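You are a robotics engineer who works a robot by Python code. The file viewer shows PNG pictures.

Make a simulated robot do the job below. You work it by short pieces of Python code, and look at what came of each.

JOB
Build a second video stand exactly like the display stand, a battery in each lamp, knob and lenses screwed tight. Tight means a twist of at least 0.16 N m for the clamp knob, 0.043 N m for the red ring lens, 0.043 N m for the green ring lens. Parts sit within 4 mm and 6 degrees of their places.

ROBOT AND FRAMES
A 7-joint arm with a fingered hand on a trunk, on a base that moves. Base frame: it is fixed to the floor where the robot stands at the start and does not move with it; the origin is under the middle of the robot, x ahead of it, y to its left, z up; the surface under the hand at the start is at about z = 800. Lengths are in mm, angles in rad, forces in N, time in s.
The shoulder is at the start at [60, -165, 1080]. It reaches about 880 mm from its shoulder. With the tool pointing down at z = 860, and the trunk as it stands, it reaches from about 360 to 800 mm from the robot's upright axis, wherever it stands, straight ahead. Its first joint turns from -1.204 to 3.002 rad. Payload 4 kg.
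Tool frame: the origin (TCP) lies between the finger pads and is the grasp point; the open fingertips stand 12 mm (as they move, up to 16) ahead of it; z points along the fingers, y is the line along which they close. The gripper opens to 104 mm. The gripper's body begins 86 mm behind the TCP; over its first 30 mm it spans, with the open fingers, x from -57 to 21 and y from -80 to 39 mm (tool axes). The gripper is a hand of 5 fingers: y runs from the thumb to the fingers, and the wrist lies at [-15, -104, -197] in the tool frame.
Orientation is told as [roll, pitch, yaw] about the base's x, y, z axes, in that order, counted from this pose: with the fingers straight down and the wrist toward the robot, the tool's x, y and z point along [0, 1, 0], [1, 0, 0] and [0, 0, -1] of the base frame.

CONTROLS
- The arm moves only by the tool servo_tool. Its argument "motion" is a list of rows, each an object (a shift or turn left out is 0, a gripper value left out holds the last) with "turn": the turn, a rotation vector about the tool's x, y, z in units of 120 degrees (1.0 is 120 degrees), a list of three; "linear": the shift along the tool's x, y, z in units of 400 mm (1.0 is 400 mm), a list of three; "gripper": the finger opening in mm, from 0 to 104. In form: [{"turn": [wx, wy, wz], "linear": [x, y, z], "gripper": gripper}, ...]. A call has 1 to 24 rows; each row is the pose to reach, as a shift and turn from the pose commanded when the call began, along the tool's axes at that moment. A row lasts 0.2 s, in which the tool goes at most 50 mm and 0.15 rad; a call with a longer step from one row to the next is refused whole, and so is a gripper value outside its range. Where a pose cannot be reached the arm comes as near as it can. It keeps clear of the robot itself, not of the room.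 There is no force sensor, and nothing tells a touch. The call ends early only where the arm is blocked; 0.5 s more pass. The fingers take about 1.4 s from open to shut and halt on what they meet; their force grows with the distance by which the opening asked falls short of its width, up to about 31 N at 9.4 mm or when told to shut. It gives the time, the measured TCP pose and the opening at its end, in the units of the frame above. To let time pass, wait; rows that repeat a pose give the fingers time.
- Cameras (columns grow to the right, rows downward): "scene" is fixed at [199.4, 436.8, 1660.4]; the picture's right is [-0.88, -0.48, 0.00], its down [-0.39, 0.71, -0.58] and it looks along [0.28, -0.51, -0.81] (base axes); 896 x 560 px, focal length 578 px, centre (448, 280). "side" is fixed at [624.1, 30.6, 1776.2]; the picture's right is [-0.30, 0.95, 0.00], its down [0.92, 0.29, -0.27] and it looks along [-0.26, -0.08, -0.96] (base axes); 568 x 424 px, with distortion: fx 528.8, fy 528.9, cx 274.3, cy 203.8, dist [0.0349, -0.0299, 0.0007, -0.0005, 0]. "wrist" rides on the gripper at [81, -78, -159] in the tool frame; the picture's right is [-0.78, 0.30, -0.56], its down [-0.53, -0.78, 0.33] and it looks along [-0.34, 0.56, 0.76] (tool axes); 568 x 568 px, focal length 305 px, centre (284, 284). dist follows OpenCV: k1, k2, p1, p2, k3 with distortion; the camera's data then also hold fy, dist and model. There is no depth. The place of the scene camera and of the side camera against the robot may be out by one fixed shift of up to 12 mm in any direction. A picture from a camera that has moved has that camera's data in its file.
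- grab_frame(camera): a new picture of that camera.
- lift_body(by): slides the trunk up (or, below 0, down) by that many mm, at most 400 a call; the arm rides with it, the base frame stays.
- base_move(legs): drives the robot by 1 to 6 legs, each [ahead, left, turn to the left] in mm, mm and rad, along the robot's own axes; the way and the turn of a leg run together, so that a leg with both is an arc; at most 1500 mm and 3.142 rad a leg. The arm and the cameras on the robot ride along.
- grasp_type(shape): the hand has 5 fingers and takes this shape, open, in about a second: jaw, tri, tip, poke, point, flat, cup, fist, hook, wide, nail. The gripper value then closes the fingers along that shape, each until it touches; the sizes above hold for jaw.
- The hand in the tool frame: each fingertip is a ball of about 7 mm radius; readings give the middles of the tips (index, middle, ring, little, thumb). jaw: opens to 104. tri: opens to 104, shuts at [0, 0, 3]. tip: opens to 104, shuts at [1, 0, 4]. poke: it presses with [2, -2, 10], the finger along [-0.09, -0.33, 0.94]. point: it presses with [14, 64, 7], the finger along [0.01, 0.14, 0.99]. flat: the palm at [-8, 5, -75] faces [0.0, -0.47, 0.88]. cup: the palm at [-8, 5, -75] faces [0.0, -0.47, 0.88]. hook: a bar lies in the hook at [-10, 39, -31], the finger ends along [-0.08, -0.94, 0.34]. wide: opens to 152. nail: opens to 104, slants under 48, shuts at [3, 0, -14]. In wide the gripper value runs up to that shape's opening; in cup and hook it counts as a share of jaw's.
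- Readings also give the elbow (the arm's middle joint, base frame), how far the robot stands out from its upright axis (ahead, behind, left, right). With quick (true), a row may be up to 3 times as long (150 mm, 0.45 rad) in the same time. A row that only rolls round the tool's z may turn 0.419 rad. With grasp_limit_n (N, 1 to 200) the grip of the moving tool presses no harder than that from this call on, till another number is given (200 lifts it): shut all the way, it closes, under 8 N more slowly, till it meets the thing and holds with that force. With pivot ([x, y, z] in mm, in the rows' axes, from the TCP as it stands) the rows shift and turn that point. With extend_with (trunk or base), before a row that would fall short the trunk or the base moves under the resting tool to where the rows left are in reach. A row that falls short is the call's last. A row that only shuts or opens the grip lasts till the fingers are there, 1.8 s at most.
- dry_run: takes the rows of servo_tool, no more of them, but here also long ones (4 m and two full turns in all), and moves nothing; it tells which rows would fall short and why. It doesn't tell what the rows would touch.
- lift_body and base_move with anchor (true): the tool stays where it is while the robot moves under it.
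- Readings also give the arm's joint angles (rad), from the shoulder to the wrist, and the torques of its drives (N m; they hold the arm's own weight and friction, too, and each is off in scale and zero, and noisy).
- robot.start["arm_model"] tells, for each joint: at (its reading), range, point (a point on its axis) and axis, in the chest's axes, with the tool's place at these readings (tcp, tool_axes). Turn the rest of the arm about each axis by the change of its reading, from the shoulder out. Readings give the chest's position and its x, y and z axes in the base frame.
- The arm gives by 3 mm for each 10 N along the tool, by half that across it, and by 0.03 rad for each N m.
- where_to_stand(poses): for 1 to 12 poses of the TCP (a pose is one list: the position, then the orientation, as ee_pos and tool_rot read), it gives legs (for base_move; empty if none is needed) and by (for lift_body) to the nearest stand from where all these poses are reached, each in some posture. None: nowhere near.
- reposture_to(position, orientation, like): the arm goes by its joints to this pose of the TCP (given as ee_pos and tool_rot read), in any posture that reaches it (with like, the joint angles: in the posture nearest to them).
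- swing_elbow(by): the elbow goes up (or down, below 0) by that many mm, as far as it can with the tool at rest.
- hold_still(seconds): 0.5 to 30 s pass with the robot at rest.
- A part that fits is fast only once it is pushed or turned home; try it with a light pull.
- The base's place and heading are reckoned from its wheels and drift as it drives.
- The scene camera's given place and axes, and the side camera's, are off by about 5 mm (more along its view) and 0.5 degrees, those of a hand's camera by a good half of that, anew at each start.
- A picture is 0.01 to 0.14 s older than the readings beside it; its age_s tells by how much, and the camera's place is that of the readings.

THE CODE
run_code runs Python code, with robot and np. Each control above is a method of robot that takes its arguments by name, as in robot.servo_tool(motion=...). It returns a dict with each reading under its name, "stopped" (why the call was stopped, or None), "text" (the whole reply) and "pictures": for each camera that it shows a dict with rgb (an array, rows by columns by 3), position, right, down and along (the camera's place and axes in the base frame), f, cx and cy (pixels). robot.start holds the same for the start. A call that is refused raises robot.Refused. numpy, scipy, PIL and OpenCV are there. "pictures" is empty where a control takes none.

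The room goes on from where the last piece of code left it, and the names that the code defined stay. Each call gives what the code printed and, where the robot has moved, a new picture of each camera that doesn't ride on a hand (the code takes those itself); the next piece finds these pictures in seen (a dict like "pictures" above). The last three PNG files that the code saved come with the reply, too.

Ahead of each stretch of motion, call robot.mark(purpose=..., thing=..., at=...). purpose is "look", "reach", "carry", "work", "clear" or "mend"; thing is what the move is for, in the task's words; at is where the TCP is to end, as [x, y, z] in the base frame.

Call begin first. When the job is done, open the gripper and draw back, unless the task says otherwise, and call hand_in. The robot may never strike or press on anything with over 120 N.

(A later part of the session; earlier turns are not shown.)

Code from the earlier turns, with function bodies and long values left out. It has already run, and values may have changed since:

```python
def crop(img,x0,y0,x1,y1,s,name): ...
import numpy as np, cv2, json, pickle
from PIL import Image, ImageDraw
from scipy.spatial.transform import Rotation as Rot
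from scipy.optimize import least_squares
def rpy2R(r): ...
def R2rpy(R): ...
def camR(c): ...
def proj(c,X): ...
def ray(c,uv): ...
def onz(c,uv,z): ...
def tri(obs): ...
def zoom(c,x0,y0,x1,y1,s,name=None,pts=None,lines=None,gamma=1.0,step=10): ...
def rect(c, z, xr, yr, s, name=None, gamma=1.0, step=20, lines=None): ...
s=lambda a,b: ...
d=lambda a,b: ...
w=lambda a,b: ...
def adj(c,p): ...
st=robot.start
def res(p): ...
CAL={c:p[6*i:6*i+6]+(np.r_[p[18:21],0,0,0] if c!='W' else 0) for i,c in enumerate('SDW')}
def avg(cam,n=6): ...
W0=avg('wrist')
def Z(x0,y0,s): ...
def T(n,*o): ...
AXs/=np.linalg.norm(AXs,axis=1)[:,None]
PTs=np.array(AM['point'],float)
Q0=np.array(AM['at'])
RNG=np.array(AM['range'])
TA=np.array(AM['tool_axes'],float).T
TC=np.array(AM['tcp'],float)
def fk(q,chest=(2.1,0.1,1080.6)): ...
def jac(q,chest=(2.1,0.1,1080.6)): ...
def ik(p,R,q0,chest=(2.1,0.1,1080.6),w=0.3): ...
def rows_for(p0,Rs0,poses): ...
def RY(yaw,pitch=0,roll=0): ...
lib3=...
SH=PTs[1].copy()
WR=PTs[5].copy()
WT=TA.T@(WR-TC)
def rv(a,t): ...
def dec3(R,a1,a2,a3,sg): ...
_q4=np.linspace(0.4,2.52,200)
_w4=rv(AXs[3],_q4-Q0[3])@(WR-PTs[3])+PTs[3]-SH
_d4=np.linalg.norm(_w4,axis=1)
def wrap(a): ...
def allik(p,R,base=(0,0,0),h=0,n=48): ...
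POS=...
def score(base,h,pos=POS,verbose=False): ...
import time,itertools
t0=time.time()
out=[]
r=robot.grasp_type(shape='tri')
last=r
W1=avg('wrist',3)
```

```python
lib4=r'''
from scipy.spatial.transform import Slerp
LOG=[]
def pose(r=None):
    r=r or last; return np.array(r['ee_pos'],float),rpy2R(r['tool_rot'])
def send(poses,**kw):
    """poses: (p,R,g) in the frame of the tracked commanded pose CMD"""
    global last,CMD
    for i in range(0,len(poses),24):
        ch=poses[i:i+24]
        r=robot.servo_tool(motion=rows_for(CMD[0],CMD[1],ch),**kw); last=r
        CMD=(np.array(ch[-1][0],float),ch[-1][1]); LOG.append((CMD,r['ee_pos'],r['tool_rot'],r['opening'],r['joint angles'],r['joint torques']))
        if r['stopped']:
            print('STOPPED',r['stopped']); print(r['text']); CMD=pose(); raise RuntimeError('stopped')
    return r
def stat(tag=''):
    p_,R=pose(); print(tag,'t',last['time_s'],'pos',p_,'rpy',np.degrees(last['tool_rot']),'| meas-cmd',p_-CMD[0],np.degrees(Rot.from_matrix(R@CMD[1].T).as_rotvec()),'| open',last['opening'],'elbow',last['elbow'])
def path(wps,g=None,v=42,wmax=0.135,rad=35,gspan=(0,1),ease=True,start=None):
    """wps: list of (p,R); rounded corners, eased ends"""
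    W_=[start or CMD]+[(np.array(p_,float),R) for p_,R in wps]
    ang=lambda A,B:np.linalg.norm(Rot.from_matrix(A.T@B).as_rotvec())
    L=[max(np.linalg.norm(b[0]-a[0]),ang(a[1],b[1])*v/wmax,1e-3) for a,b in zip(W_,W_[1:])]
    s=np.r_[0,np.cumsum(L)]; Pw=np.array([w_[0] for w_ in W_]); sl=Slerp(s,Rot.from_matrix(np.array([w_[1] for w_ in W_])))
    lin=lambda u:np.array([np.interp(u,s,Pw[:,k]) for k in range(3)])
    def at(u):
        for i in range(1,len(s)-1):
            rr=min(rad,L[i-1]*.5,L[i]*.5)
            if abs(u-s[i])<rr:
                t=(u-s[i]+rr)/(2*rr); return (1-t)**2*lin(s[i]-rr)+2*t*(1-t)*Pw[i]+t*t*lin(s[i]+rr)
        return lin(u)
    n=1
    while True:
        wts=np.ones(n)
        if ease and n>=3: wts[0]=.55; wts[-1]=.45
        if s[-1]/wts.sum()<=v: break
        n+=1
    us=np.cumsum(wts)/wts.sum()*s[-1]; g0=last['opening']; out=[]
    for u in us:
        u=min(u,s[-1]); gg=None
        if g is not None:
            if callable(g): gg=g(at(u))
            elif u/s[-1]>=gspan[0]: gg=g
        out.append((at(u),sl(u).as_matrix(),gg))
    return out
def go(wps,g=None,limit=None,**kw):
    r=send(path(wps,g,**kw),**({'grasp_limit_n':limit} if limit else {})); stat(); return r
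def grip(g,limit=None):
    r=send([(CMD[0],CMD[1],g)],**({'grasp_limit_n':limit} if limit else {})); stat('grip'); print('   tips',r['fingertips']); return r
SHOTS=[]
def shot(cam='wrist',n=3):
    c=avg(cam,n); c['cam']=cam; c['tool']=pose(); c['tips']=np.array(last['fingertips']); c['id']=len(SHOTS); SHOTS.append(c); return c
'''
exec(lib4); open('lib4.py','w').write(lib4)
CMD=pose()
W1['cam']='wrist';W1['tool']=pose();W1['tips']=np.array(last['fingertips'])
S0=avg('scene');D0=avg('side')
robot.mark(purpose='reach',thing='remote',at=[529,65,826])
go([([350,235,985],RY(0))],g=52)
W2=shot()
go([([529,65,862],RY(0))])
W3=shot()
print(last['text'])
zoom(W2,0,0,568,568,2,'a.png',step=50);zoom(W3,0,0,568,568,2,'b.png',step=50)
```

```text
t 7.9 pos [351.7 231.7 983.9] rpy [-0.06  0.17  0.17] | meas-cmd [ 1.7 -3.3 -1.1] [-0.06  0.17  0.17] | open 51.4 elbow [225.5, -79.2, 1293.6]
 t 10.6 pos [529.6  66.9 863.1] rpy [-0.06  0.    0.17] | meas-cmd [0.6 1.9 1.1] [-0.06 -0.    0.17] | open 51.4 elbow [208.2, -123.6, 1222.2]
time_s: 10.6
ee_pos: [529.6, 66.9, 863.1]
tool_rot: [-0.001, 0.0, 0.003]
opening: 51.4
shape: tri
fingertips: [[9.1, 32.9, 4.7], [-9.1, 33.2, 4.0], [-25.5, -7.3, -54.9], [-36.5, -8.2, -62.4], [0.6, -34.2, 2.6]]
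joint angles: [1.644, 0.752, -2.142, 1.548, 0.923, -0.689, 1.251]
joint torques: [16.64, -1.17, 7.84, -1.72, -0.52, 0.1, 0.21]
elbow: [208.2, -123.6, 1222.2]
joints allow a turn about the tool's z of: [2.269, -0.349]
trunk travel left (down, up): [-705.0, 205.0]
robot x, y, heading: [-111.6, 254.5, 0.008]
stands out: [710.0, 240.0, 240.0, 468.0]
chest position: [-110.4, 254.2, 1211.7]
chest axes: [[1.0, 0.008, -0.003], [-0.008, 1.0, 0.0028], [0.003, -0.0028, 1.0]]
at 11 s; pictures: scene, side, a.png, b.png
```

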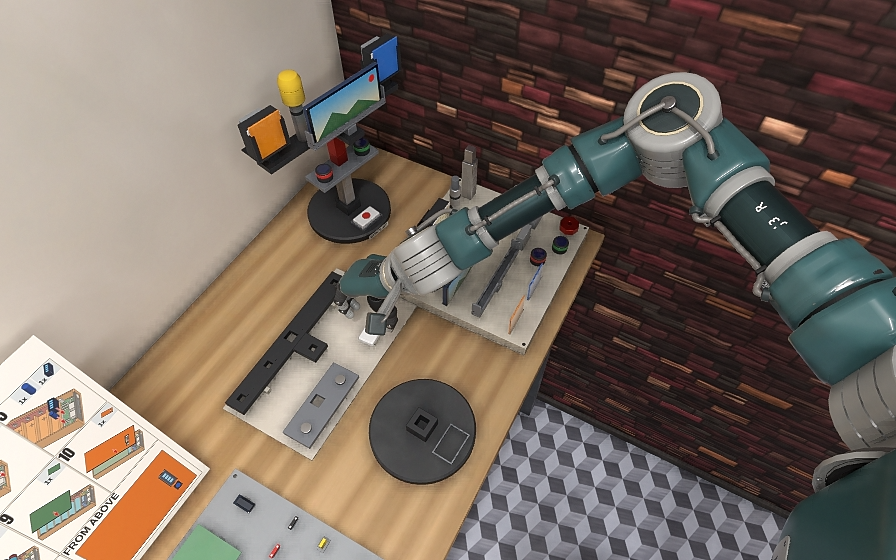

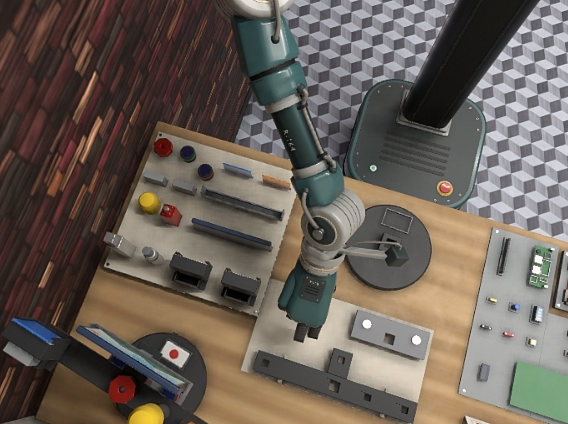

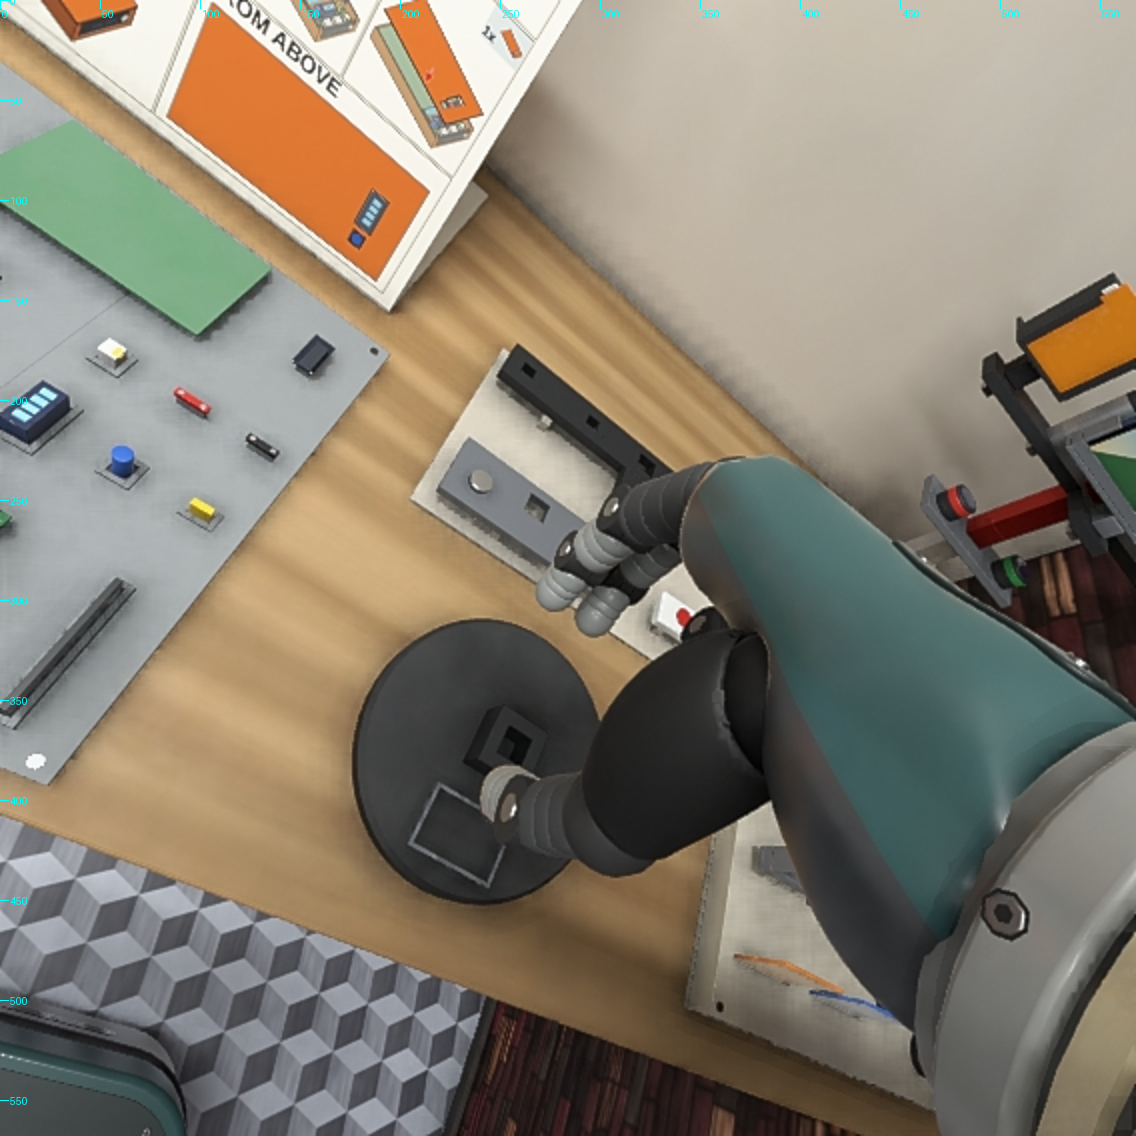

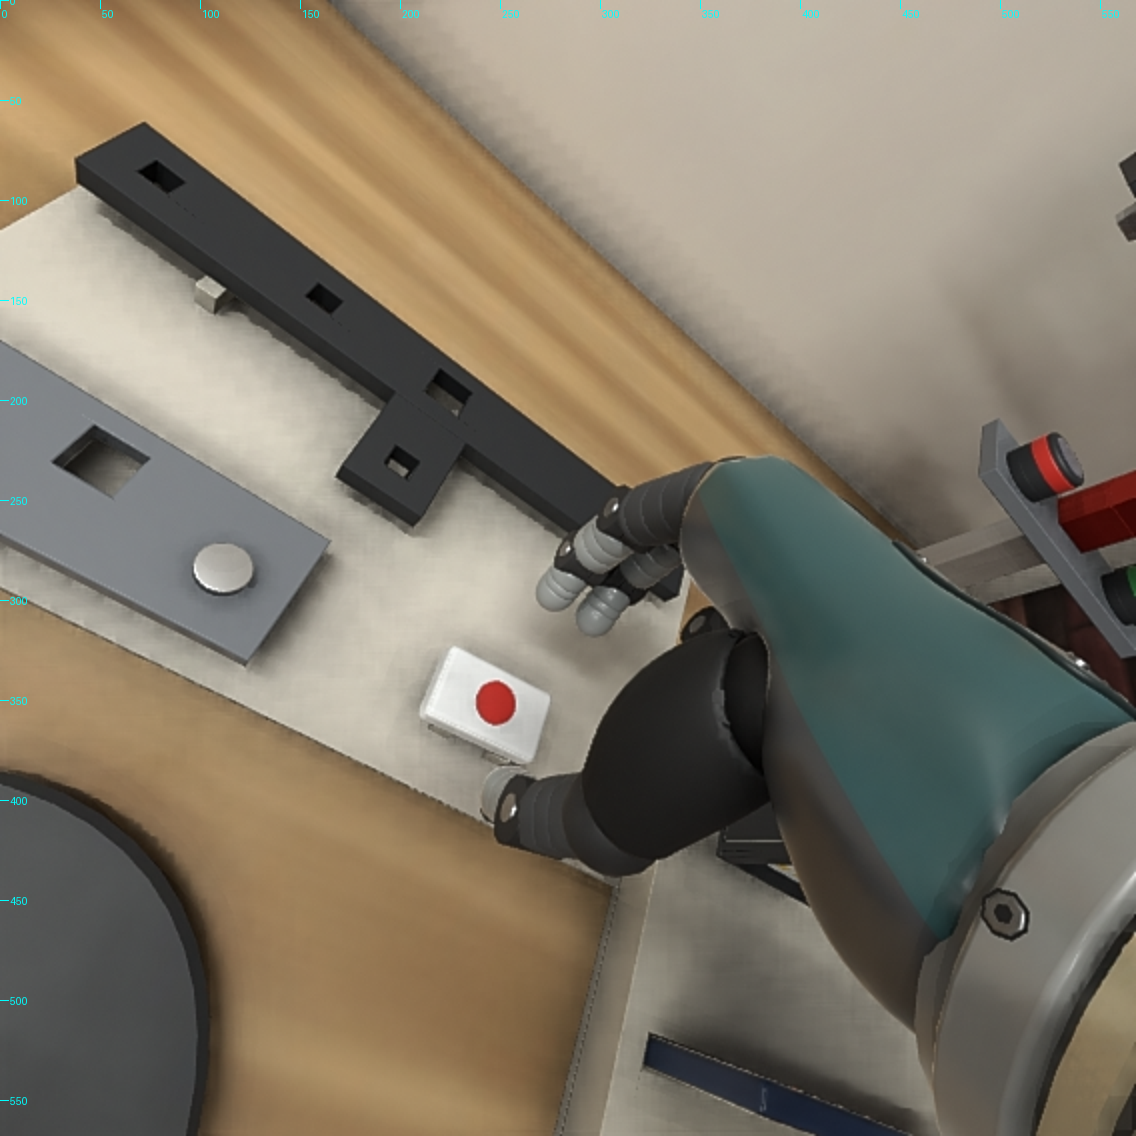

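```python
lib5=r'''
from scipy.ndimage import map_coordinates, gaussian_filter
def B(x0,x1,y0,y1,z0,z1): return ('box',x0,x1,y0,y1,z0,z1)
def CB(cx,cy,sx,sy,z0,z1): return ('box',cx-sx/2,cx+sx/2,cy-sy/2,cy+sy/2,z0,z1)
def RC(cx,cy,sx,sy,z): return ('rect',cx-sx/2,cx+sx/2,cy-sy/2,cy+sy/2,z)
def CY(cx,cy,r,z0,z1): return ('cyl',cx,cy,r,z0,z1)
def CI(cx,cy,r,z): return ('circ',cx,cy,r,z)
def SG(a,b): return ('seg',np.array(a,float),np.array(b,float))
def segs_of(pr,cl):
    k=pr[0]
    if k=='seg': return [(pr[1],pr[2])]
    if k=='rect':
        _,x0,x1,y0,y1,z=pr; c=np.array([[x0,y0,z],[x1,y0,z],[x1,y1,z],[x0,y1,z]],float); return [(c[i],c[(i+1)%4]) for i in range(4)]
    if k=='box':
        a=segs_of(('rect',*pr[1:5],pr[5]),cl); b=segs_of(('rect',*pr[1:5],pr[6]),cl); return a+b+[(a[i][0],b[i][0]) for i in range(4)]
    if k=='cyl':
        _,cx,cy,r,z0,z1=pr; d=cl[:2]-[cx,cy]; a=np.arctan2(d[1],d[0]); b=np.arccos(min(1,r/np.linalg.norm(d)))
        return [(np.array([cx+r*np.cos(t),cy+r*np.sin(t),z0]),np.array([cx+r*np.cos(t),cy+r*np.sin(t),z1])) for t in (a+b,a-b)]
    return []
def circs_of(pr):
    if pr[0]=='circ': return [pr[1:]]
    if pr[0]=='cyl': return [(pr[1],pr[2],pr[3],pr[4]),(pr[1],pr[2],pr[3],pr[5])]
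    return []
def sample(prims,cl,counts=None,sp=2.0):
    Ps=[];Ts=[];cn=[];i=0
    for pr in prims:
        for a,b in segs_of(pr,cl):
            L=np.linalg.norm(b-a); n=counts[i] if counts else max(1,min(40,int((L-1.5)/sp))); i+=1; cn.append(n)
            t=(np.arange(n)+1)/(n+1); Ps.append(a+t[:,None]*(b-a)); Ts.append(np.tile((b-a)/max(L,1e-6),(n,1)))
        for cx,cy,r,z in circs_of(pr):
            n=counts[i] if counts else max(12,min(90,int(2*np.pi*r/sp))); i+=1; cn.append(n); t=np.arange(n)/n*2*np.pi
            Ps.append(np.c_[cx+r*np.cos(t),cy+r*np.sin(t),np.full(n,z)]); Ts.append(np.c_[-np.sin(t),np.cos(t),np.zeros(n)])
    return np.vstack(Ps),np.vstack(Ts),cn
def hidden(prims,X,cl,own=True,eps=0.15):
    d=cl-X; h=np.zeros(len(X),bool)
    with np.errstate(all='ignore'):
      for pr in prims:
        if pr[0]=='box':
            lo=np.array(pr[1::2])+eps; hi=np.array(pr[2::2])-eps
            t0=(lo-X)/d;t1=(hi-X)/d; a=np.minimum(t0,t1).max(1); b=np.maximum(t0,t1).min(1); h|=(b>np.maximum(a,0))&(a<1)
        elif pr[0]=='cyl':
            _,cx,cy,r,z0,z1=pr; o=X[:,:2]-[cx,cy]; A=(d[:,:2]**2).sum(1);Bq=(o*d[:,:2]).sum(1);C=(o**2).sum(1)-(r-eps)**2; q=Bq*Bq-A*C
            s=np.sqrt(np.maximum(q,0)); u0=(z0+eps-X[:,2])/d[:,2];u1=(z1-eps-X[:,2])/d[:,2]
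            a=np.maximum((-Bq-s)/A,np.minimum(u0,u1)); b=np.minimum((-Bq+s)/A,np.maximum(u0,u1)); h|=(q>0)&(b>np.maximum(a,0))&(a<1)
    return h
class Obj:
    """pose = x,y,z,roll,pitch,yaw (deg); f(dims)->prims"""
    def __init__(s,name,f,pose,dims=None):
        s.name=name;s.f=f;s.pose=np.array(pose,float);s.dims=dict(dims or {})
    def Rt(s,pose=None):
        p_=s.pose if pose is None else pose; return Rot.from_euler('xyz',p_[3:],degrees=True).as_matrix(),p_[:3]
    def set(s,R,t): s.pose=np.r_[t,Rot.from_matrix(R).as_euler('xyz',degrees=True)]
    def prims(s): return s.f(**s.dims)
    def w(s,x): R,t=s.Rt(); return np.array(x,float)@R.T+t
    def __repr__(s): return '%s %s %s'%(s.name,np.round(s.pose,2),{k:round(float(v),2) for k,v in s.dims.items()})
def visible(o,c,others=()):
    R,t=o.Rt(); cl=R.T@(c['position']-t); pr=o.prims()
    dist=np.linalg.norm(cl); X,Tn,cn=sample(pr,cl,sp=max(0.8,1.6*dist/c['f']))
    v=~hidden(pr,X,cl); Xw=X@R.T+t
    for q in others:
        if q is o: continue
        R2,t2=q.Rt(); v&=~hidden(q.prims(),(Xw-t2)@R2,R2.T@(c['position']-t2),eps=-0.3)
    uv=proj(c,Xw); H,W_=c['rgb'].shape[:2]
    v&=((Xw-c['position'])@camR(c)[2]>20)&(uv[:,0]>5)&(uv[:,0]<W_-5)&(uv[:,1]>5)&(uv[:,1]<H-5)
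    if c.get('mask') is not None:
        m=c['mask'][np.clip(uv[:,1].astype(int),0,H-1),np.clip(uv[:,0].astype(int),0,W_-1)]
        v&=~(m<(Xw-c['position'])@camR(c)[2]+2)
    return Xw,Tn@R.T,cn,v,uv
def search(c,uv,nr,rng,thr=2.0):
    if 'lg' not in c: c['lg']=gaussian_filter(255*(c['rgb']/255.)**0.7,(0.45,0.45,0))
    ss=np.arange(-rng-.5,rng+.51,.25); tg=np.c_[-nr[:,1],nr[:,0]]; prof=0
    for o in (-1,0,1):
        q=uv[:,None]+ss[None,:,None]*nr[:,None]+o*0.8*tg[:,None]-.5
        prof=prof+np.stack([map_coordinates(c['lg'][...,k],[q[...,1],q[...,0]],order=1,mode='nearest') for k in range(3)],-1)/3
    g=np.linalg.norm(prof[:,4:]-prof[:,:-4],axis=2)/np.sqrt(3); s2=ss[2:-2]
    pk=np.zeros_like(g,bool); pk[:,1:-1]=(g[:,1:-1]>=g[:,:-2])&(g[:,1:-1]>g[:,2:])
    sc=np.where(pk&(g>thr),np.sqrt(g)*np.exp(-.5*(s2/(rng*.7))**2),0); j=sc.argmax(1); i=np.arange(len(uv)); ok=sc[i,j]>0
    j=np.clip(j,1,g.shape[1]-2); a,b,cc=g[i,j-1],g[i,j],g[i,j+1]
    off=s2[j]+.25*np.clip(.5*(a-cc)/np.minimum(a-2*b+cc,-1e-6),-1,1)
    return off,ok,b
def matches(o,c,rng,others=(),thr=2.0):
    Xw,Tw,cn,v,uv=visible(o,c,others); idx=np.where(v)[0]
    if len(idx)==0: return None
    tg=proj(c,Xw[idx]+.3*Tw[idx])-uv[idx]; tg/=np.linalg.norm(tg,axis=1)[:,None]+1e-9; nr=np.c_[-tg[:,1],tg[:,0]]
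    off,ok,g=search(c,uv[idx],nr,rng,thr)
    if ok.sum()==0: return None
    return dict(cn=cn,idx=idx[ok],u=(uv[idx]+off[:,None]*nr)[ok],n=nr[ok],w=np.clip(g[ok]/10,.35,1))
def mres(o,c,m):
    R,t=o.Rt(); X,_,_=sample(o.prims(),R.T@(c['position']-t),m['cn'])
    return ((proj(c,X[m['idx']]@R.T+t)-m['u'])*m['n']).sum(1)*m['w']
def overlay(c,objs,box=None,s=None,name=None,gamma=.7,others=None,pad=12,size=1000):
    allu=[]
    for o in objs:
        _,_,_,v,uv=visible(o,c,objs if others is None else others); allu.append(uv[v])
    H,W_=c['rgb'].shape[:2]
    if box is None:
        u=np.vstack(allu); box=(max(0,u[:,0].min()-pad),max(0,u[:,1].min()-pad),min(W_,u[:,0].max()+pad),min(H,u[:,1].max()+pad))
    box=[int(b) for b in box]; s=s or max(1,min(14,int(size/max(box[2]-box[0],box[3]-box[1]))))
    im=zoom(c,*box,s,gamma=gamma,step=10 if s>4 else 50); d=ImageDraw.Draw(im)
    for i,u in enumerate(allu):
        col=[(0,255,0),(255,0,255),(0,200,255),(255,120,0)][i%4]
        for a,b in u: x,y=(a-box[0])*s,(b-box[1])*s; d.rectangle([x-.6,y-.6,x+.6,y+.6],fill=col)
    if name: im.save(name)
    return im
def side(ims,name):
    im=Image.new('RGB',(sum(i.width for i in ims),max(i.height for i in ims))); x=0
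    for i in ims: im.paste(i,(x,0)); x+=i.width
    im.save(name)
def fit(o,cams,free=(0,1,2,5),dims=(),rngs=(4,2.5,1.5,1.2),others=(),sig=None,thr=2.0,quiet=False):
    p0=np.r_[o.pose[list(free)],[o.dims[k] for k in dims]]; sg=np.array(sig if sig is not None else [4]*len(p0),float); x=p0.copy()
    def put(x):
        o.pose[list(free)]=x[:len(free)]
        for k,v in zip(dims,x[len(free):]): o.dims[k]=v
    for rng in rngs:
        put(x); ms=[(c,matches(o,c,rng*(1 if c.get('cam')=='wrist' else .6)+.3,others,thr)) for c in cams]; ms=[a for a in ms if a[1]]
        def f(x):
            put(x); return np.r_[np.concatenate([mres(o,c,m)/.3 for c,m in ms]),2*(x-p0)/sg]
        r=least_squares(f,x,loss='cauchy',f_scale=max(1,rng*.8),diff_step=None,x_scale=1.0); x=r.x
    put(x); sd=np.sqrt(np.diag(np.linalg.inv(r.jac.T@r.jac+1e-9*np.eye(len(x)))))*2
    if not quiet: print(o,'sd',sd,[(c.get('cam','?')[:2],len(m['idx']),round(float(np.median(np.abs(mres(o,c,m)))),2)) for c,m in ms])
    return o
'''
exec(lib5); open('lib5.py','w').write(lib5)
def f_mat(sx,sy): return [RC(0,0,sx,sy,0)]
def f_bar(L,Wd,t,nx,nw,hc,hs,hy,my,hx): return [CB(0,0,Wd,L,-t,0),B(-nx,-Wd/2+1,-nw/2,nw/2,-t,-.2),RC(0,0,hc,hc,0),RC(0,hy,hs,hs,0),RC(0,-hy,hs,hs,0),RC(0,my,hs,hs,0),RC(-hx,0,hs,hs,0)]
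def f_shelf(L,x0,x1,t,h,sx,sy,sr,sh): return [B(x0,x1,-L/2,L/2,-t,0),RC(0,0,h,h,0),CY(sx,sy,sr,0,sh),CY(sx,-sy,sr,0,sh)]
def f_base(r,zb,t,s,h,fx,fw,fl,fz): return [CY(0,0,r,-zb-t,-zb),CB(0,0,s,s,-zb,0),RC(0,0,h,h,0)]
def f_remote(sx,sy,t,r): return [CB(0,0,sx,sy,-t,0),CI(0,0,r,0.3)]
def f_tray(sx,sy,t): return [CB(0,0,sx,sy,-t,0)]
mat=Obj('mat',f_mat,[579.5,130,803.3,0,0,0],dict(sx=168,sy=304.4))
bar=Obj('bar',f_bar,[638.8,137.5,824,0,0,0],dict(L=274,Wd=34,t=10,nx=61,nw=34,hc=16.5,hs=11,hy=122.4,my=58,hx=44.5))
shelf=Obj('shelf',f_shelf,[535.5,207.6,821,0,0,0],dict(L=130,x0=-32,x1=15.5,t=6,h=16.5,sx=-12,sy=44,sr=8,sh=4.7))
base=Obj('base',f_base,[375.7,166.8,835.7,0,0,-4],dict(r=80,zb=20,t=15,s=33,h=16,fx=0,fw=0,fl=0,fz=0))
remote=Obj('remote',f_remote,[529,64.8,825.3,0,0,0],dict(sx=27,sy=44,t=9,r=7.5))
tray=Obj('tray',f_tray,[430,-168,826.3,0,0,0],dict(sx=276,sy=292,t=26))
S=adj(S0,CAL['S']);D=adj(D0,CAL['D']);S['cam']='scene';D['cam']='side'
HE=np.r_[rpy2R(st['tool_rot']).T@CAL['W'][:3],rpy2R(st['tool_rot']).T@CAL['W'][3:]]
def wcam(c,he=None,dp=None):
    he=HE if he is None else he; R=c['tool'][1]; k=adj(c,np.r_[R@he[:3],R@he[3:]])
    if dp is not None:
        Rr=Rot.from_rotvec(dp[3:]).as_matrix(); k=adj(k,np.r_[dp[:3]+(Rr-np.eye(3))@(k['position']-c['tool'][0]),dp[3:]])
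    return k
W0['tool']=(np.array(st['ee_pos']),rpy2R(st['tool_rot']));W0['cam']='wrist';W0['tips']=np.array(st['fingertips'])
OB=[mat,bar,shelf,base,remote,tray]
overlay(wcam(W3),OB,(0,0,568,568),2,'a.png');overlay(wcam(W2),OB,(150,150,450,550),3,'b.png');overlay(S,OB,(210,240,540,500),4,'c.png')
```

```text
at 11 s; pictures: a.png, b.png, c.png
```

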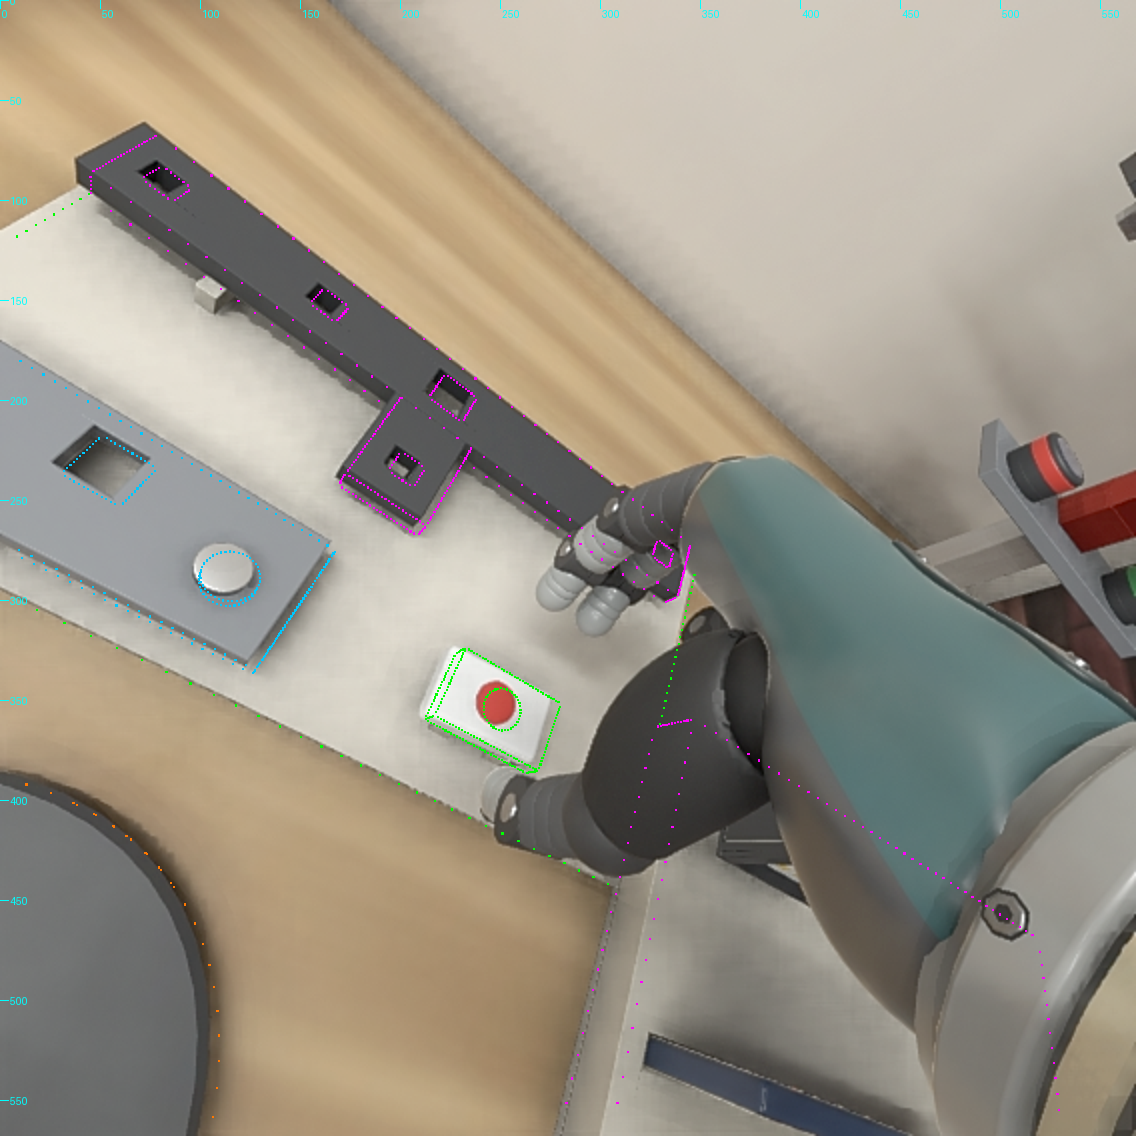

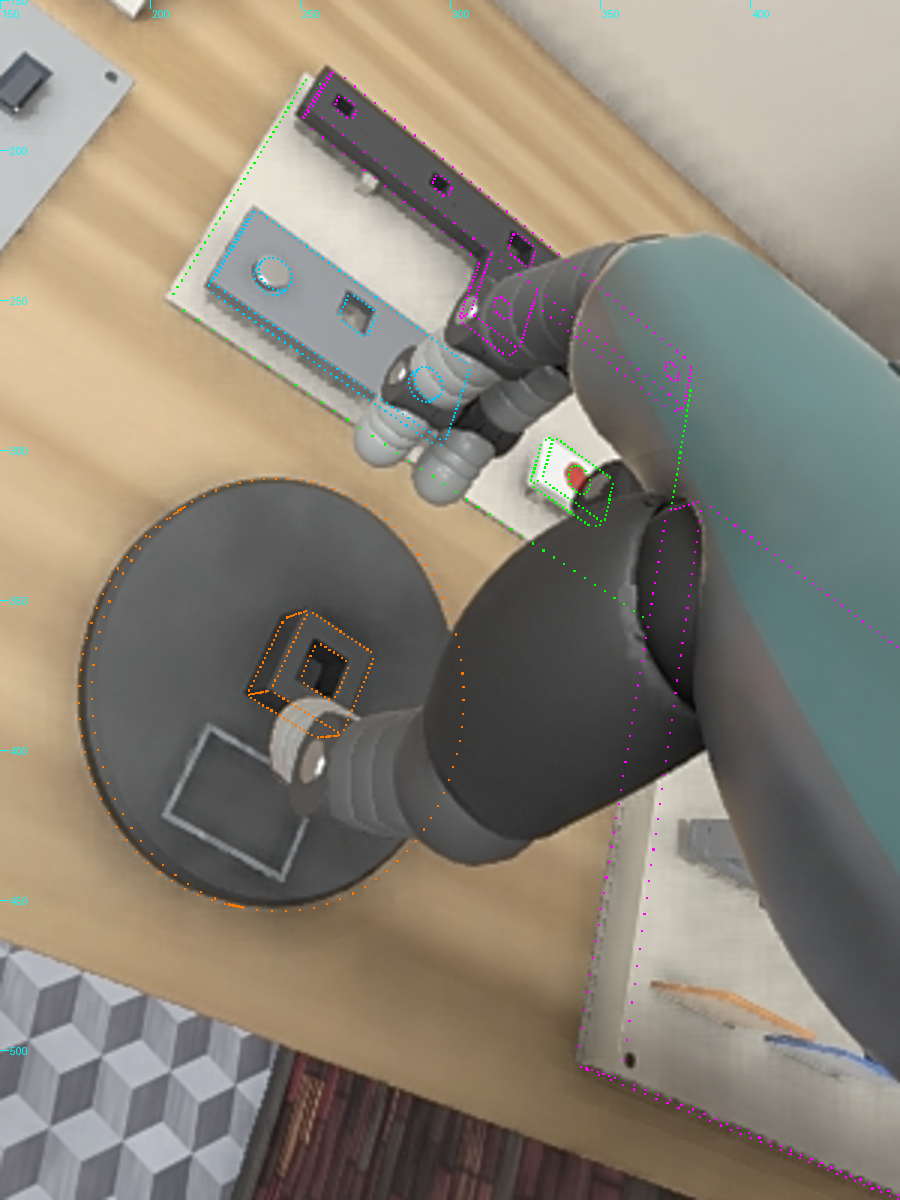

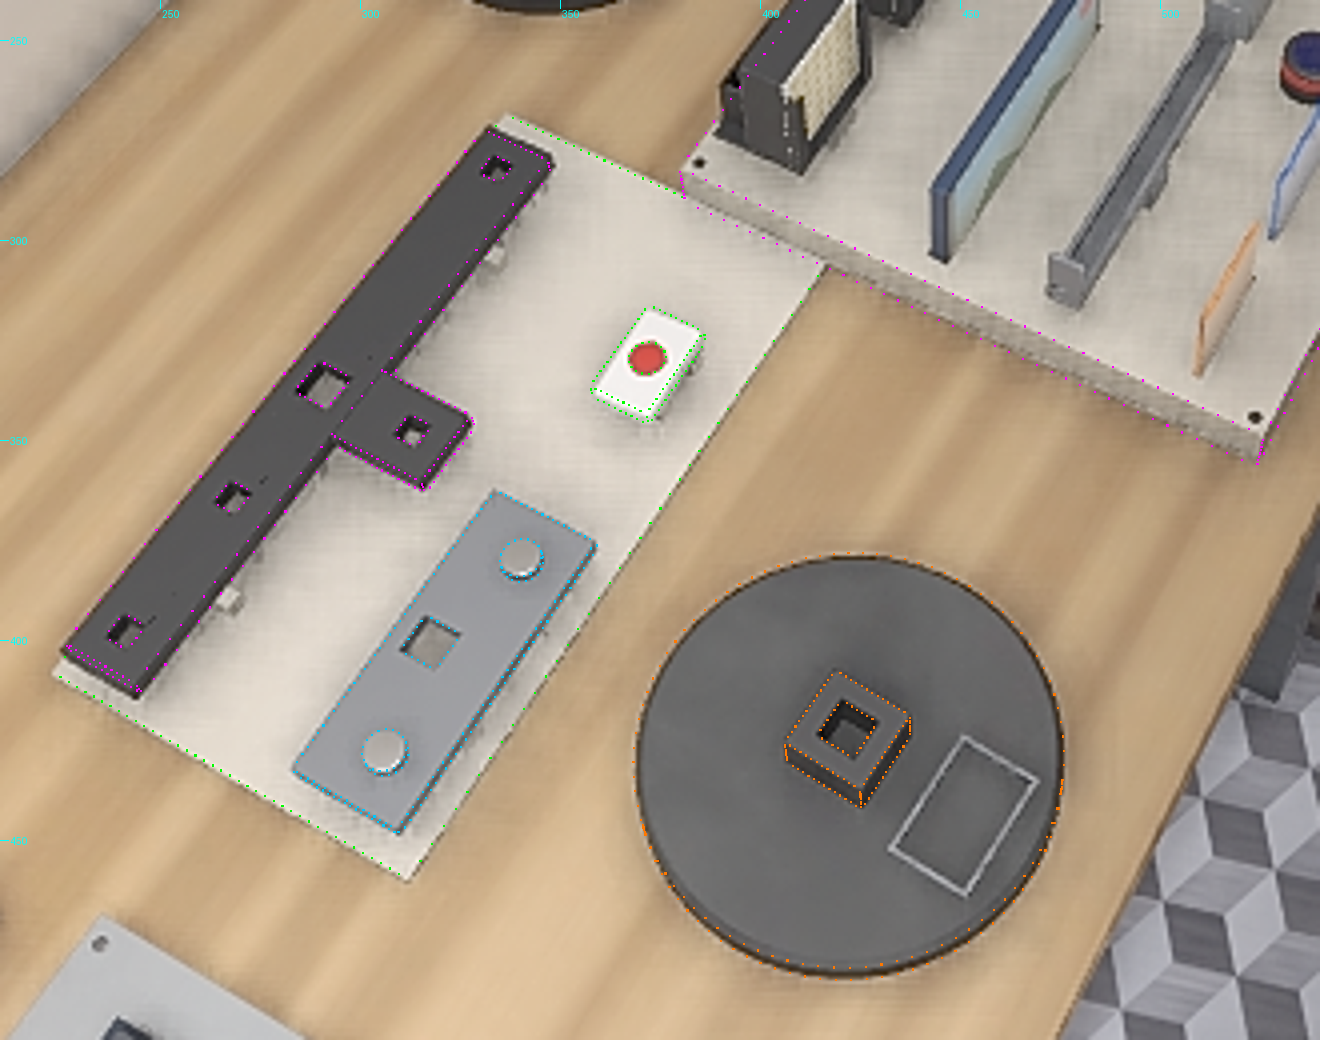

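```python
lib6=r'''
PALM=np.array([(338,268),(343,243),(360,226),(390,224),(450,268),(568,358),(568,568),(464,568),(456,518),(428,492),(398,447),(382,403),(330,434),(310,442),(288,430),(287,385),(298,348),(323,326),(338,316),(341,300)])
def handmask(c):
    k=wcam(c); m=np.full((568,568),1e9,np.float32); p_,R=c['tool']; tp=c['tips']@R.T+p_
    dep=(tp-k['position'])@camR(k)[2]; uv=proj(k,tp); a=np.linspace(0,6.28,16)
    def hull(i,r,extra,dd):
        pts=np.vstack([uv[i]+r*k['f']/dep[i]*np.c_[np.cos(a),np.sin(a)],extra]); z=np.zeros((568,568),np.uint8)
        cv2.fillConvexPoly(z,cv2.convexHull(pts.astype(np.int32)),1); m[z>0]=np.minimum(m[z>0],dep[i]+dd)
    for i in (1,2,3): hull(i,8.5,[(345,260),(350,300),(320,280)] if c['tips'][i][2]>-30 else [(350,300),(350,320)],0)
    hull(0,8.5,[(300,243),(355,226),(345,280),(315,285),uv[0]+(-3,-28)],-6)
    hull(4,9.5,[(300,380),(300,437),uv[4]+(-6,26),uv[4]+(8,32)],-25)
    z=np.zeros((568,568),np.uint8); cv2.fillPoly(z,[PALM.astype(np.int32)],1); m[z>0]=50
    c['mask']=m; return c
def bundle(objs,shots,free,tipobs,rngs=(5,3,2,1.5,1.2),fixcams=False):
    global HE,S,D
    keys=[]
    for o in objs:
        for k in free.get(o.name,()): keys.append((o,k))
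    get=lambda o,k:o.pose[k] if isinstance(k,int) else o.dims[k]
    for c in shots: c.setdefault('dp',np.zeros(6))
    U=np.array([1,1,1,.004,.004,.004])
    x=np.r_[CAL['S']/U,CAL['D']/U,HE/U,np.concatenate([c['dp']/U for c in shots]),[get(*k) for k in keys]]; x0=x.copy(); n0=18+6*len(shots)
    def cams(x): return [adj(S0,x[:6]*U),adj(D0,x[6:12]*U)]+[wcam(c,x[12:18]*U,x[18+6*i:24+6*i]*U) for i,c in enumerate(shots)]
    def put(x):
        for (o,k),v in zip(keys,x[n0:]):
            if isinstance(k,int): o.pose[k]=v
            else: o.dims[k]=v
    for rng in rngs:
        put(x); cs=cams(x); ms=[]
        for i,c in enumerate(cs):
            for o in objs:
                if i>=2 and o.name not in shots[i-2].get('see',[o.name]): continue
                m=matches(o,c,rng if i>=2 else rng*.5+.4,objs)
                if m and len(m['idx'])>5: ms.append((i,o,m))
        def loc(o,c,m):
            R,t=o.Rt(); X,_,_=sample(o.prims(),R.T@(c['position']-t),m['cn']); return X[m['idx']]@R.T+t
        def one(c,m,X): return ((proj(c,X)-m['u'])*m['n']).sum(1)*m['w']/.35
        def pri(x,cs):
            r=[(x[:12]-x0[:12])/8*3,x[12:18]/np.array([2.5,2.5,2.5,1.1,1.1,1.1])*3,(x[n0:]-x0[n0:])/3*3]
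            for i,c in enumerate(shots): r.append(x[18+6*i:24+6*i]/np.array(c.get('sig',[.6,.6,.6,.35,.35,.35]))*3)
            for c,j,u,sg in tipobs:
                r.append((proj(wcam(c,x[12:18]*U),c['tool'][0]+c['tool'][1]@c['tips'][j])-u)/sg*3)
            return np.concatenate(r)
        for it in range(3):
            put(x); cs=cams(x); Xs=[loc(o,cs[i],m) for i,o,m in ms]; rs=[one(cs[i],m,X) for (i,o,m),X in zip(ms,Xs)]; rp=pri(x,cs)
            r0=np.concatenate(rs); J=np.zeros((len(r0),len(x))); Jp=np.zeros((len(rp),len(x))); ofs=np.r_[0,np.cumsum([len(a) for a in rs])]
            for j in range(len(x)):
                x2=x.copy(); x2[j]+=1e-3; put(x2); c2=cams(x2) if j<n0 else cs; Jp[:,j]=(pri(x2,c2)-rp)/1e-3
                for a,(i,o,m) in enumerate(ms):
                    if j>=n0:
                        if keys[j-n0][0] is o: J[ofs[a]:ofs[a+1],j]=(one(cs[i],m,loc(o,cs[i],m))-rs[a])/1e-3
                    elif (j<12 and i==j//6) or (12<=j<18 and i>=2) or (j>=18 and i==2+(j-18)//6): J[ofs[a]:ofs[a+1],j]=(one(c2[i],m,Xs[a])-rs[a])/1e-3
            dx=np.zeros(len(x))
            for k in range(6):
                w_=1/(1+((r0+J@dx)/max(1,rng*.8))**2); dx=-np.linalg.solve(J.T@(w_[:,None]*J)+Jp.T@Jp,J.T@(w_*r0)+Jp.T@rp)
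            x=x+dx
    put(x); CAL['S']=x[:6]*U; CAL['D']=x[6:12]*U; HE=x[12:18]*U
    for i,c in enumerate(shots): c['dp']=x[18+6*i:24+6*i]*U; print('shot',c.get('id'),c['dp']*[1,1,1,57.3,57.3,57.3])
    S=adj(S0,CAL['S']);D=adj(D0,CAL['D']);S['cam']='scene';D['cam']='side'
    print('HE',HE*[1,1,1,57.3,57.3,57.3],'S',CAL['S']*[1,1,1,57.3,57.3,57.3],'D',CAL['D']*[1,1,1,57.3,57.3,57.3],'med',np.median(np.abs(r0))*.35)
    for o in objs: print(o)
'''
exec(lib6); open('lib6.py','w').write(lib6)
for c in (W0,W2,W3): handmask(c)
W0['sig']=[5,5,.6,.35,.35,2]
k=wcam(W3)
zoom(k,230,265,330,430,7,'a.png',pts=list(W3['tips']@W3['tool'][1].T+W3['tool'][0]))
zoom(k,195,310,290,395,11,'b.png')
zoom(wcam(W2),195,345,285,450,9,'c.png',gamma=.6)
```

```text
at 11 s; pictures: a.png, b.png, c.png
```

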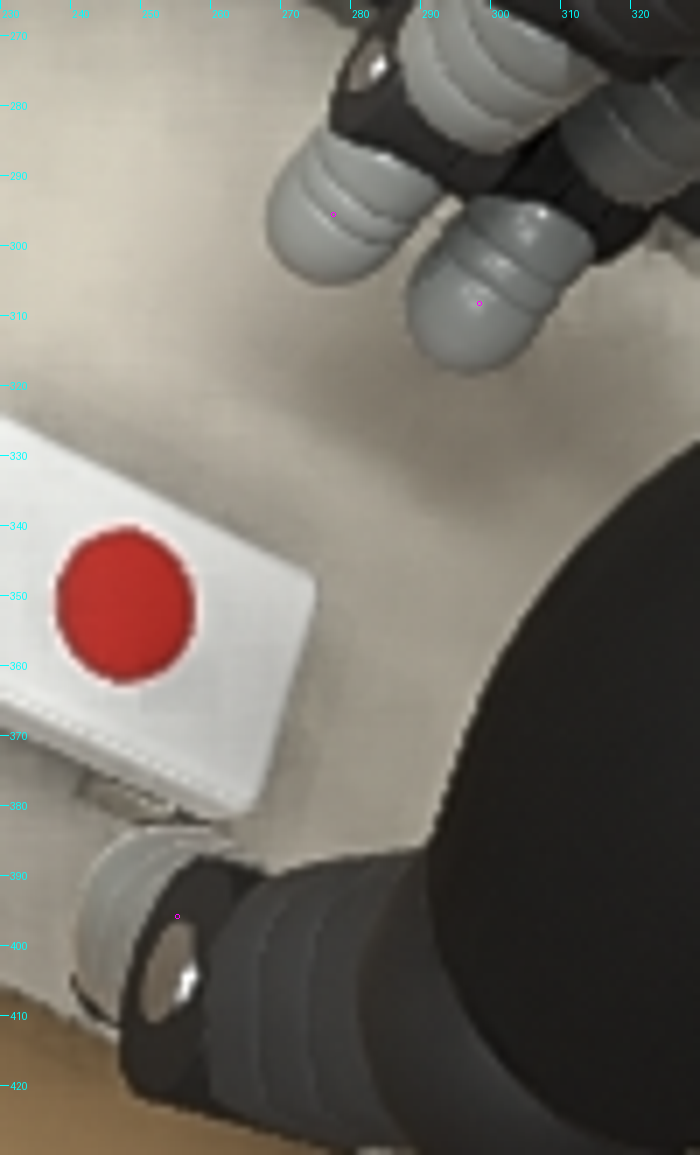

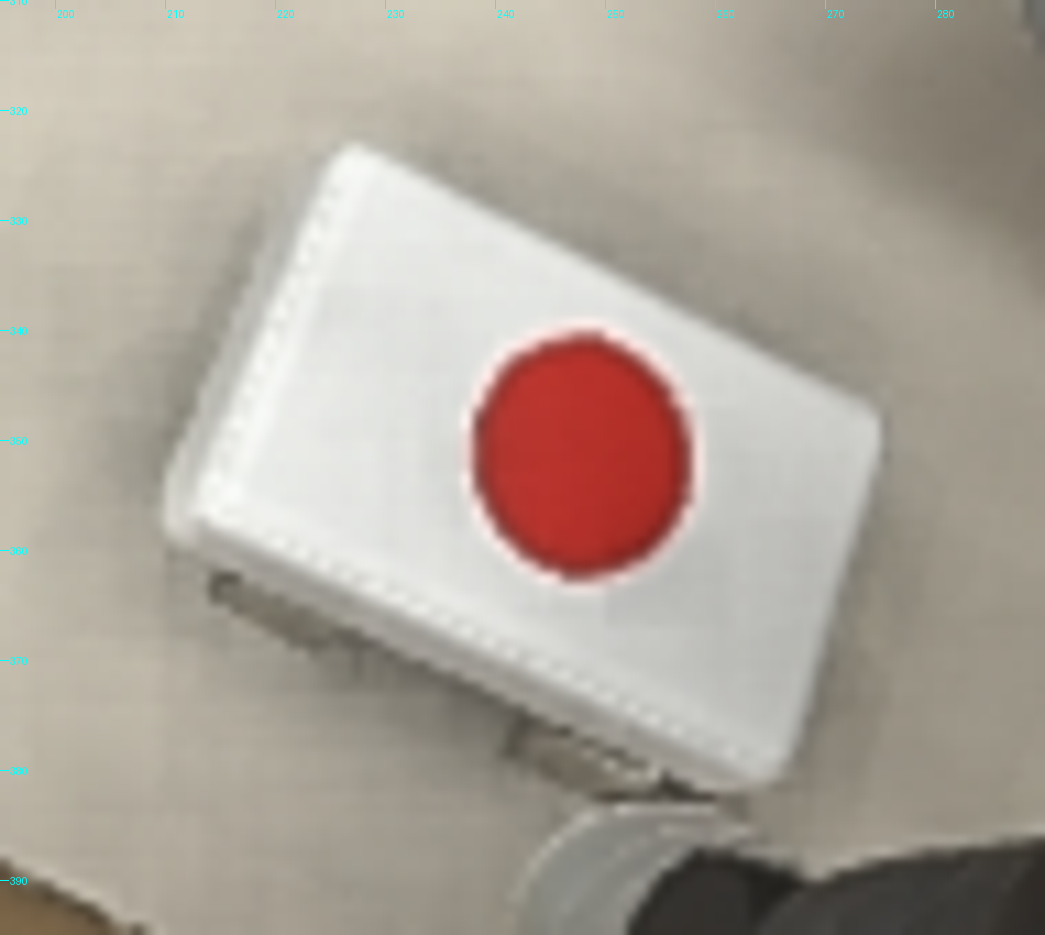

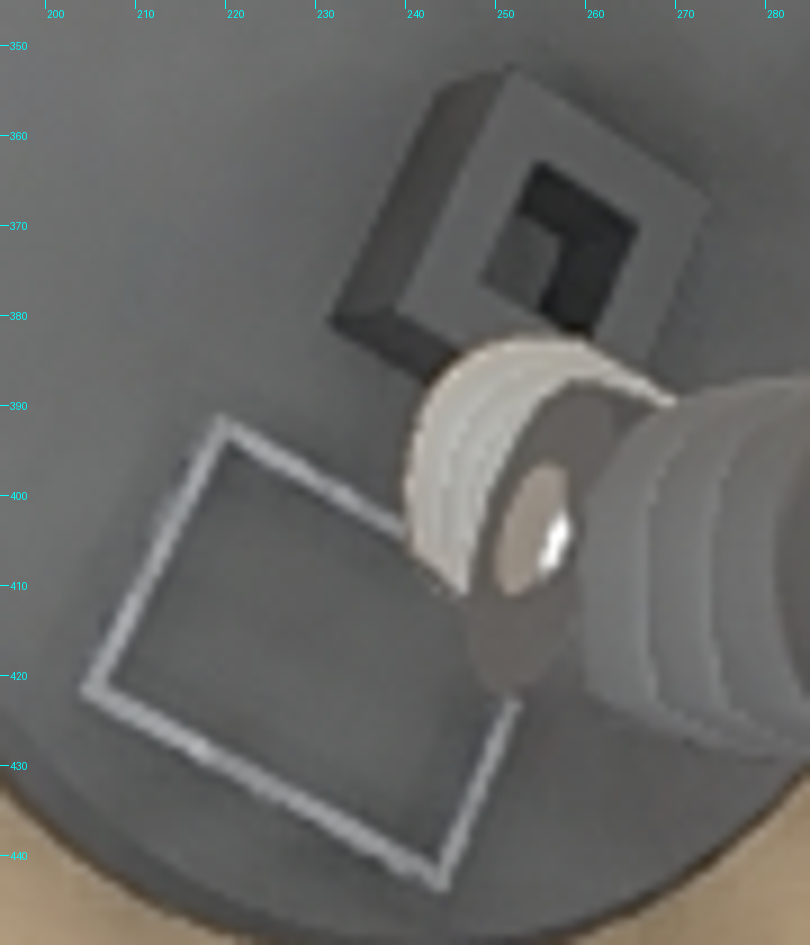

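```python
tipobs=[(W3,0,np.array([277.3,296.4]),.7),(W3,1,np.array([297.3,309.2]),.7),(W3,4,np.array([254.3,397]),1.2),(W0,0,np.array([291,270]),1.2),(W0,1,np.array([309,282]),1.2),(W0,2,np.array([328,291.5]),1.2)]
def f_base(r,zb,t,s,h,hd): return [CY(0,0,r,-zb-t,-zb),CB(0,0,s,s,-zb,0),RC(0,0,h,h,0)]
base=Obj('base',f_base,[375.7,166.8,835.7,0,0,-4],dict(r=80,zb=18,t=17,s=33,h=16,hd=0))
bar.dims['L']=280; remote.dims.update(sx=26,sy=42)
OB=[mat,bar,shelf,base,remote,tray]
FREE=dict(mat=[0,1,2,5,'sx','sy'],bar=[0,1,2,5]+list(bar.dims),shelf=[0,1,2,5]+list(shelf.dims),base=[0,1,2,5,'r','zb','t','s','h'],remote=[0,1,2,5]+list(remote.dims),tray=[0,1,2,5,'sx','sy','t'])
t0=time.time()
bundle(OB,[W0,W2,W3],FREE,tipobs,rngs=(6,5,3,2,1.5,1.2)); print(time.time()-t0)
wc=lambda c:wcam(c,None,c.get('dp'))
overlay(wc(W3),OB,(0,40,350,480),3,'a.png');overlay(wc(W2),OB,(150,150,450,550),3,'b.png');overlay(S,OB,(210,240,540,500),4,'c.png')
```

```text
shot None [ 0.98  1.6  -0.01  0.03  0.01  0.11]
shot 0 [ 0.11  0.4   0.16  0.04 -0.02 -0.05]
shot 1 [-0.21 -0.46 -0.07 -0.04  0.    0.06]
HE [-1.38  1.82 -1.36 -0.15  0.23 -0.12] S [ -5.19  -4.92 -17.36   0.12   0.24  -0.19] D [-4.4  -0.92 -4.12 -0.12 -0.13  0.05] med 0.11785005677437989
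mat [579.61 132.6  804.13   0.     0.    -0.02] {'sx': 165.97, 'sy': 305.03}
bar [639.59 139.91 824.36   0.     0.     0.03] {'L': 279.81, 'Wd': 33.6, 't': 9.62, 'nx': 59.71, 'nw': 33.82, 'hc': 16.44, 'hs': 10.57, 'hy': 122.07, 'my': 58.03, 'hx': 43.94}
shelf [536.48 210.25 822.36   0.     0.     0.06] {'L': 130.47, 'x0': -31.88, 'x1': 16.26, 't': 0.03, 'h': 16.5, 'sx': -11.9, 'sy': 44.29, 'sr': 7.75, 'sh': 4.15}
base [377.1  168.76 835.6    0.     0.    -4.19] {'r': 79.89, 'zb': 21.92, 't': 11.14, 's': 33.07, 'h': 17.08, 'hd': 0.0}
remote [529.99  66.68 823.61   0.     0.     3.19] {'sx': 26.78, 'sy': 42.42, 't': 7.62, 'r': 7.46}
tray [ 432.05 -165.58  823.88    0.      0.     -0.02] {'sx': 275.32, 'sy': 290.41, 't': 22.31}
12.220179796218872
at 11 s; pictures: a.png, b.png, c.png
```

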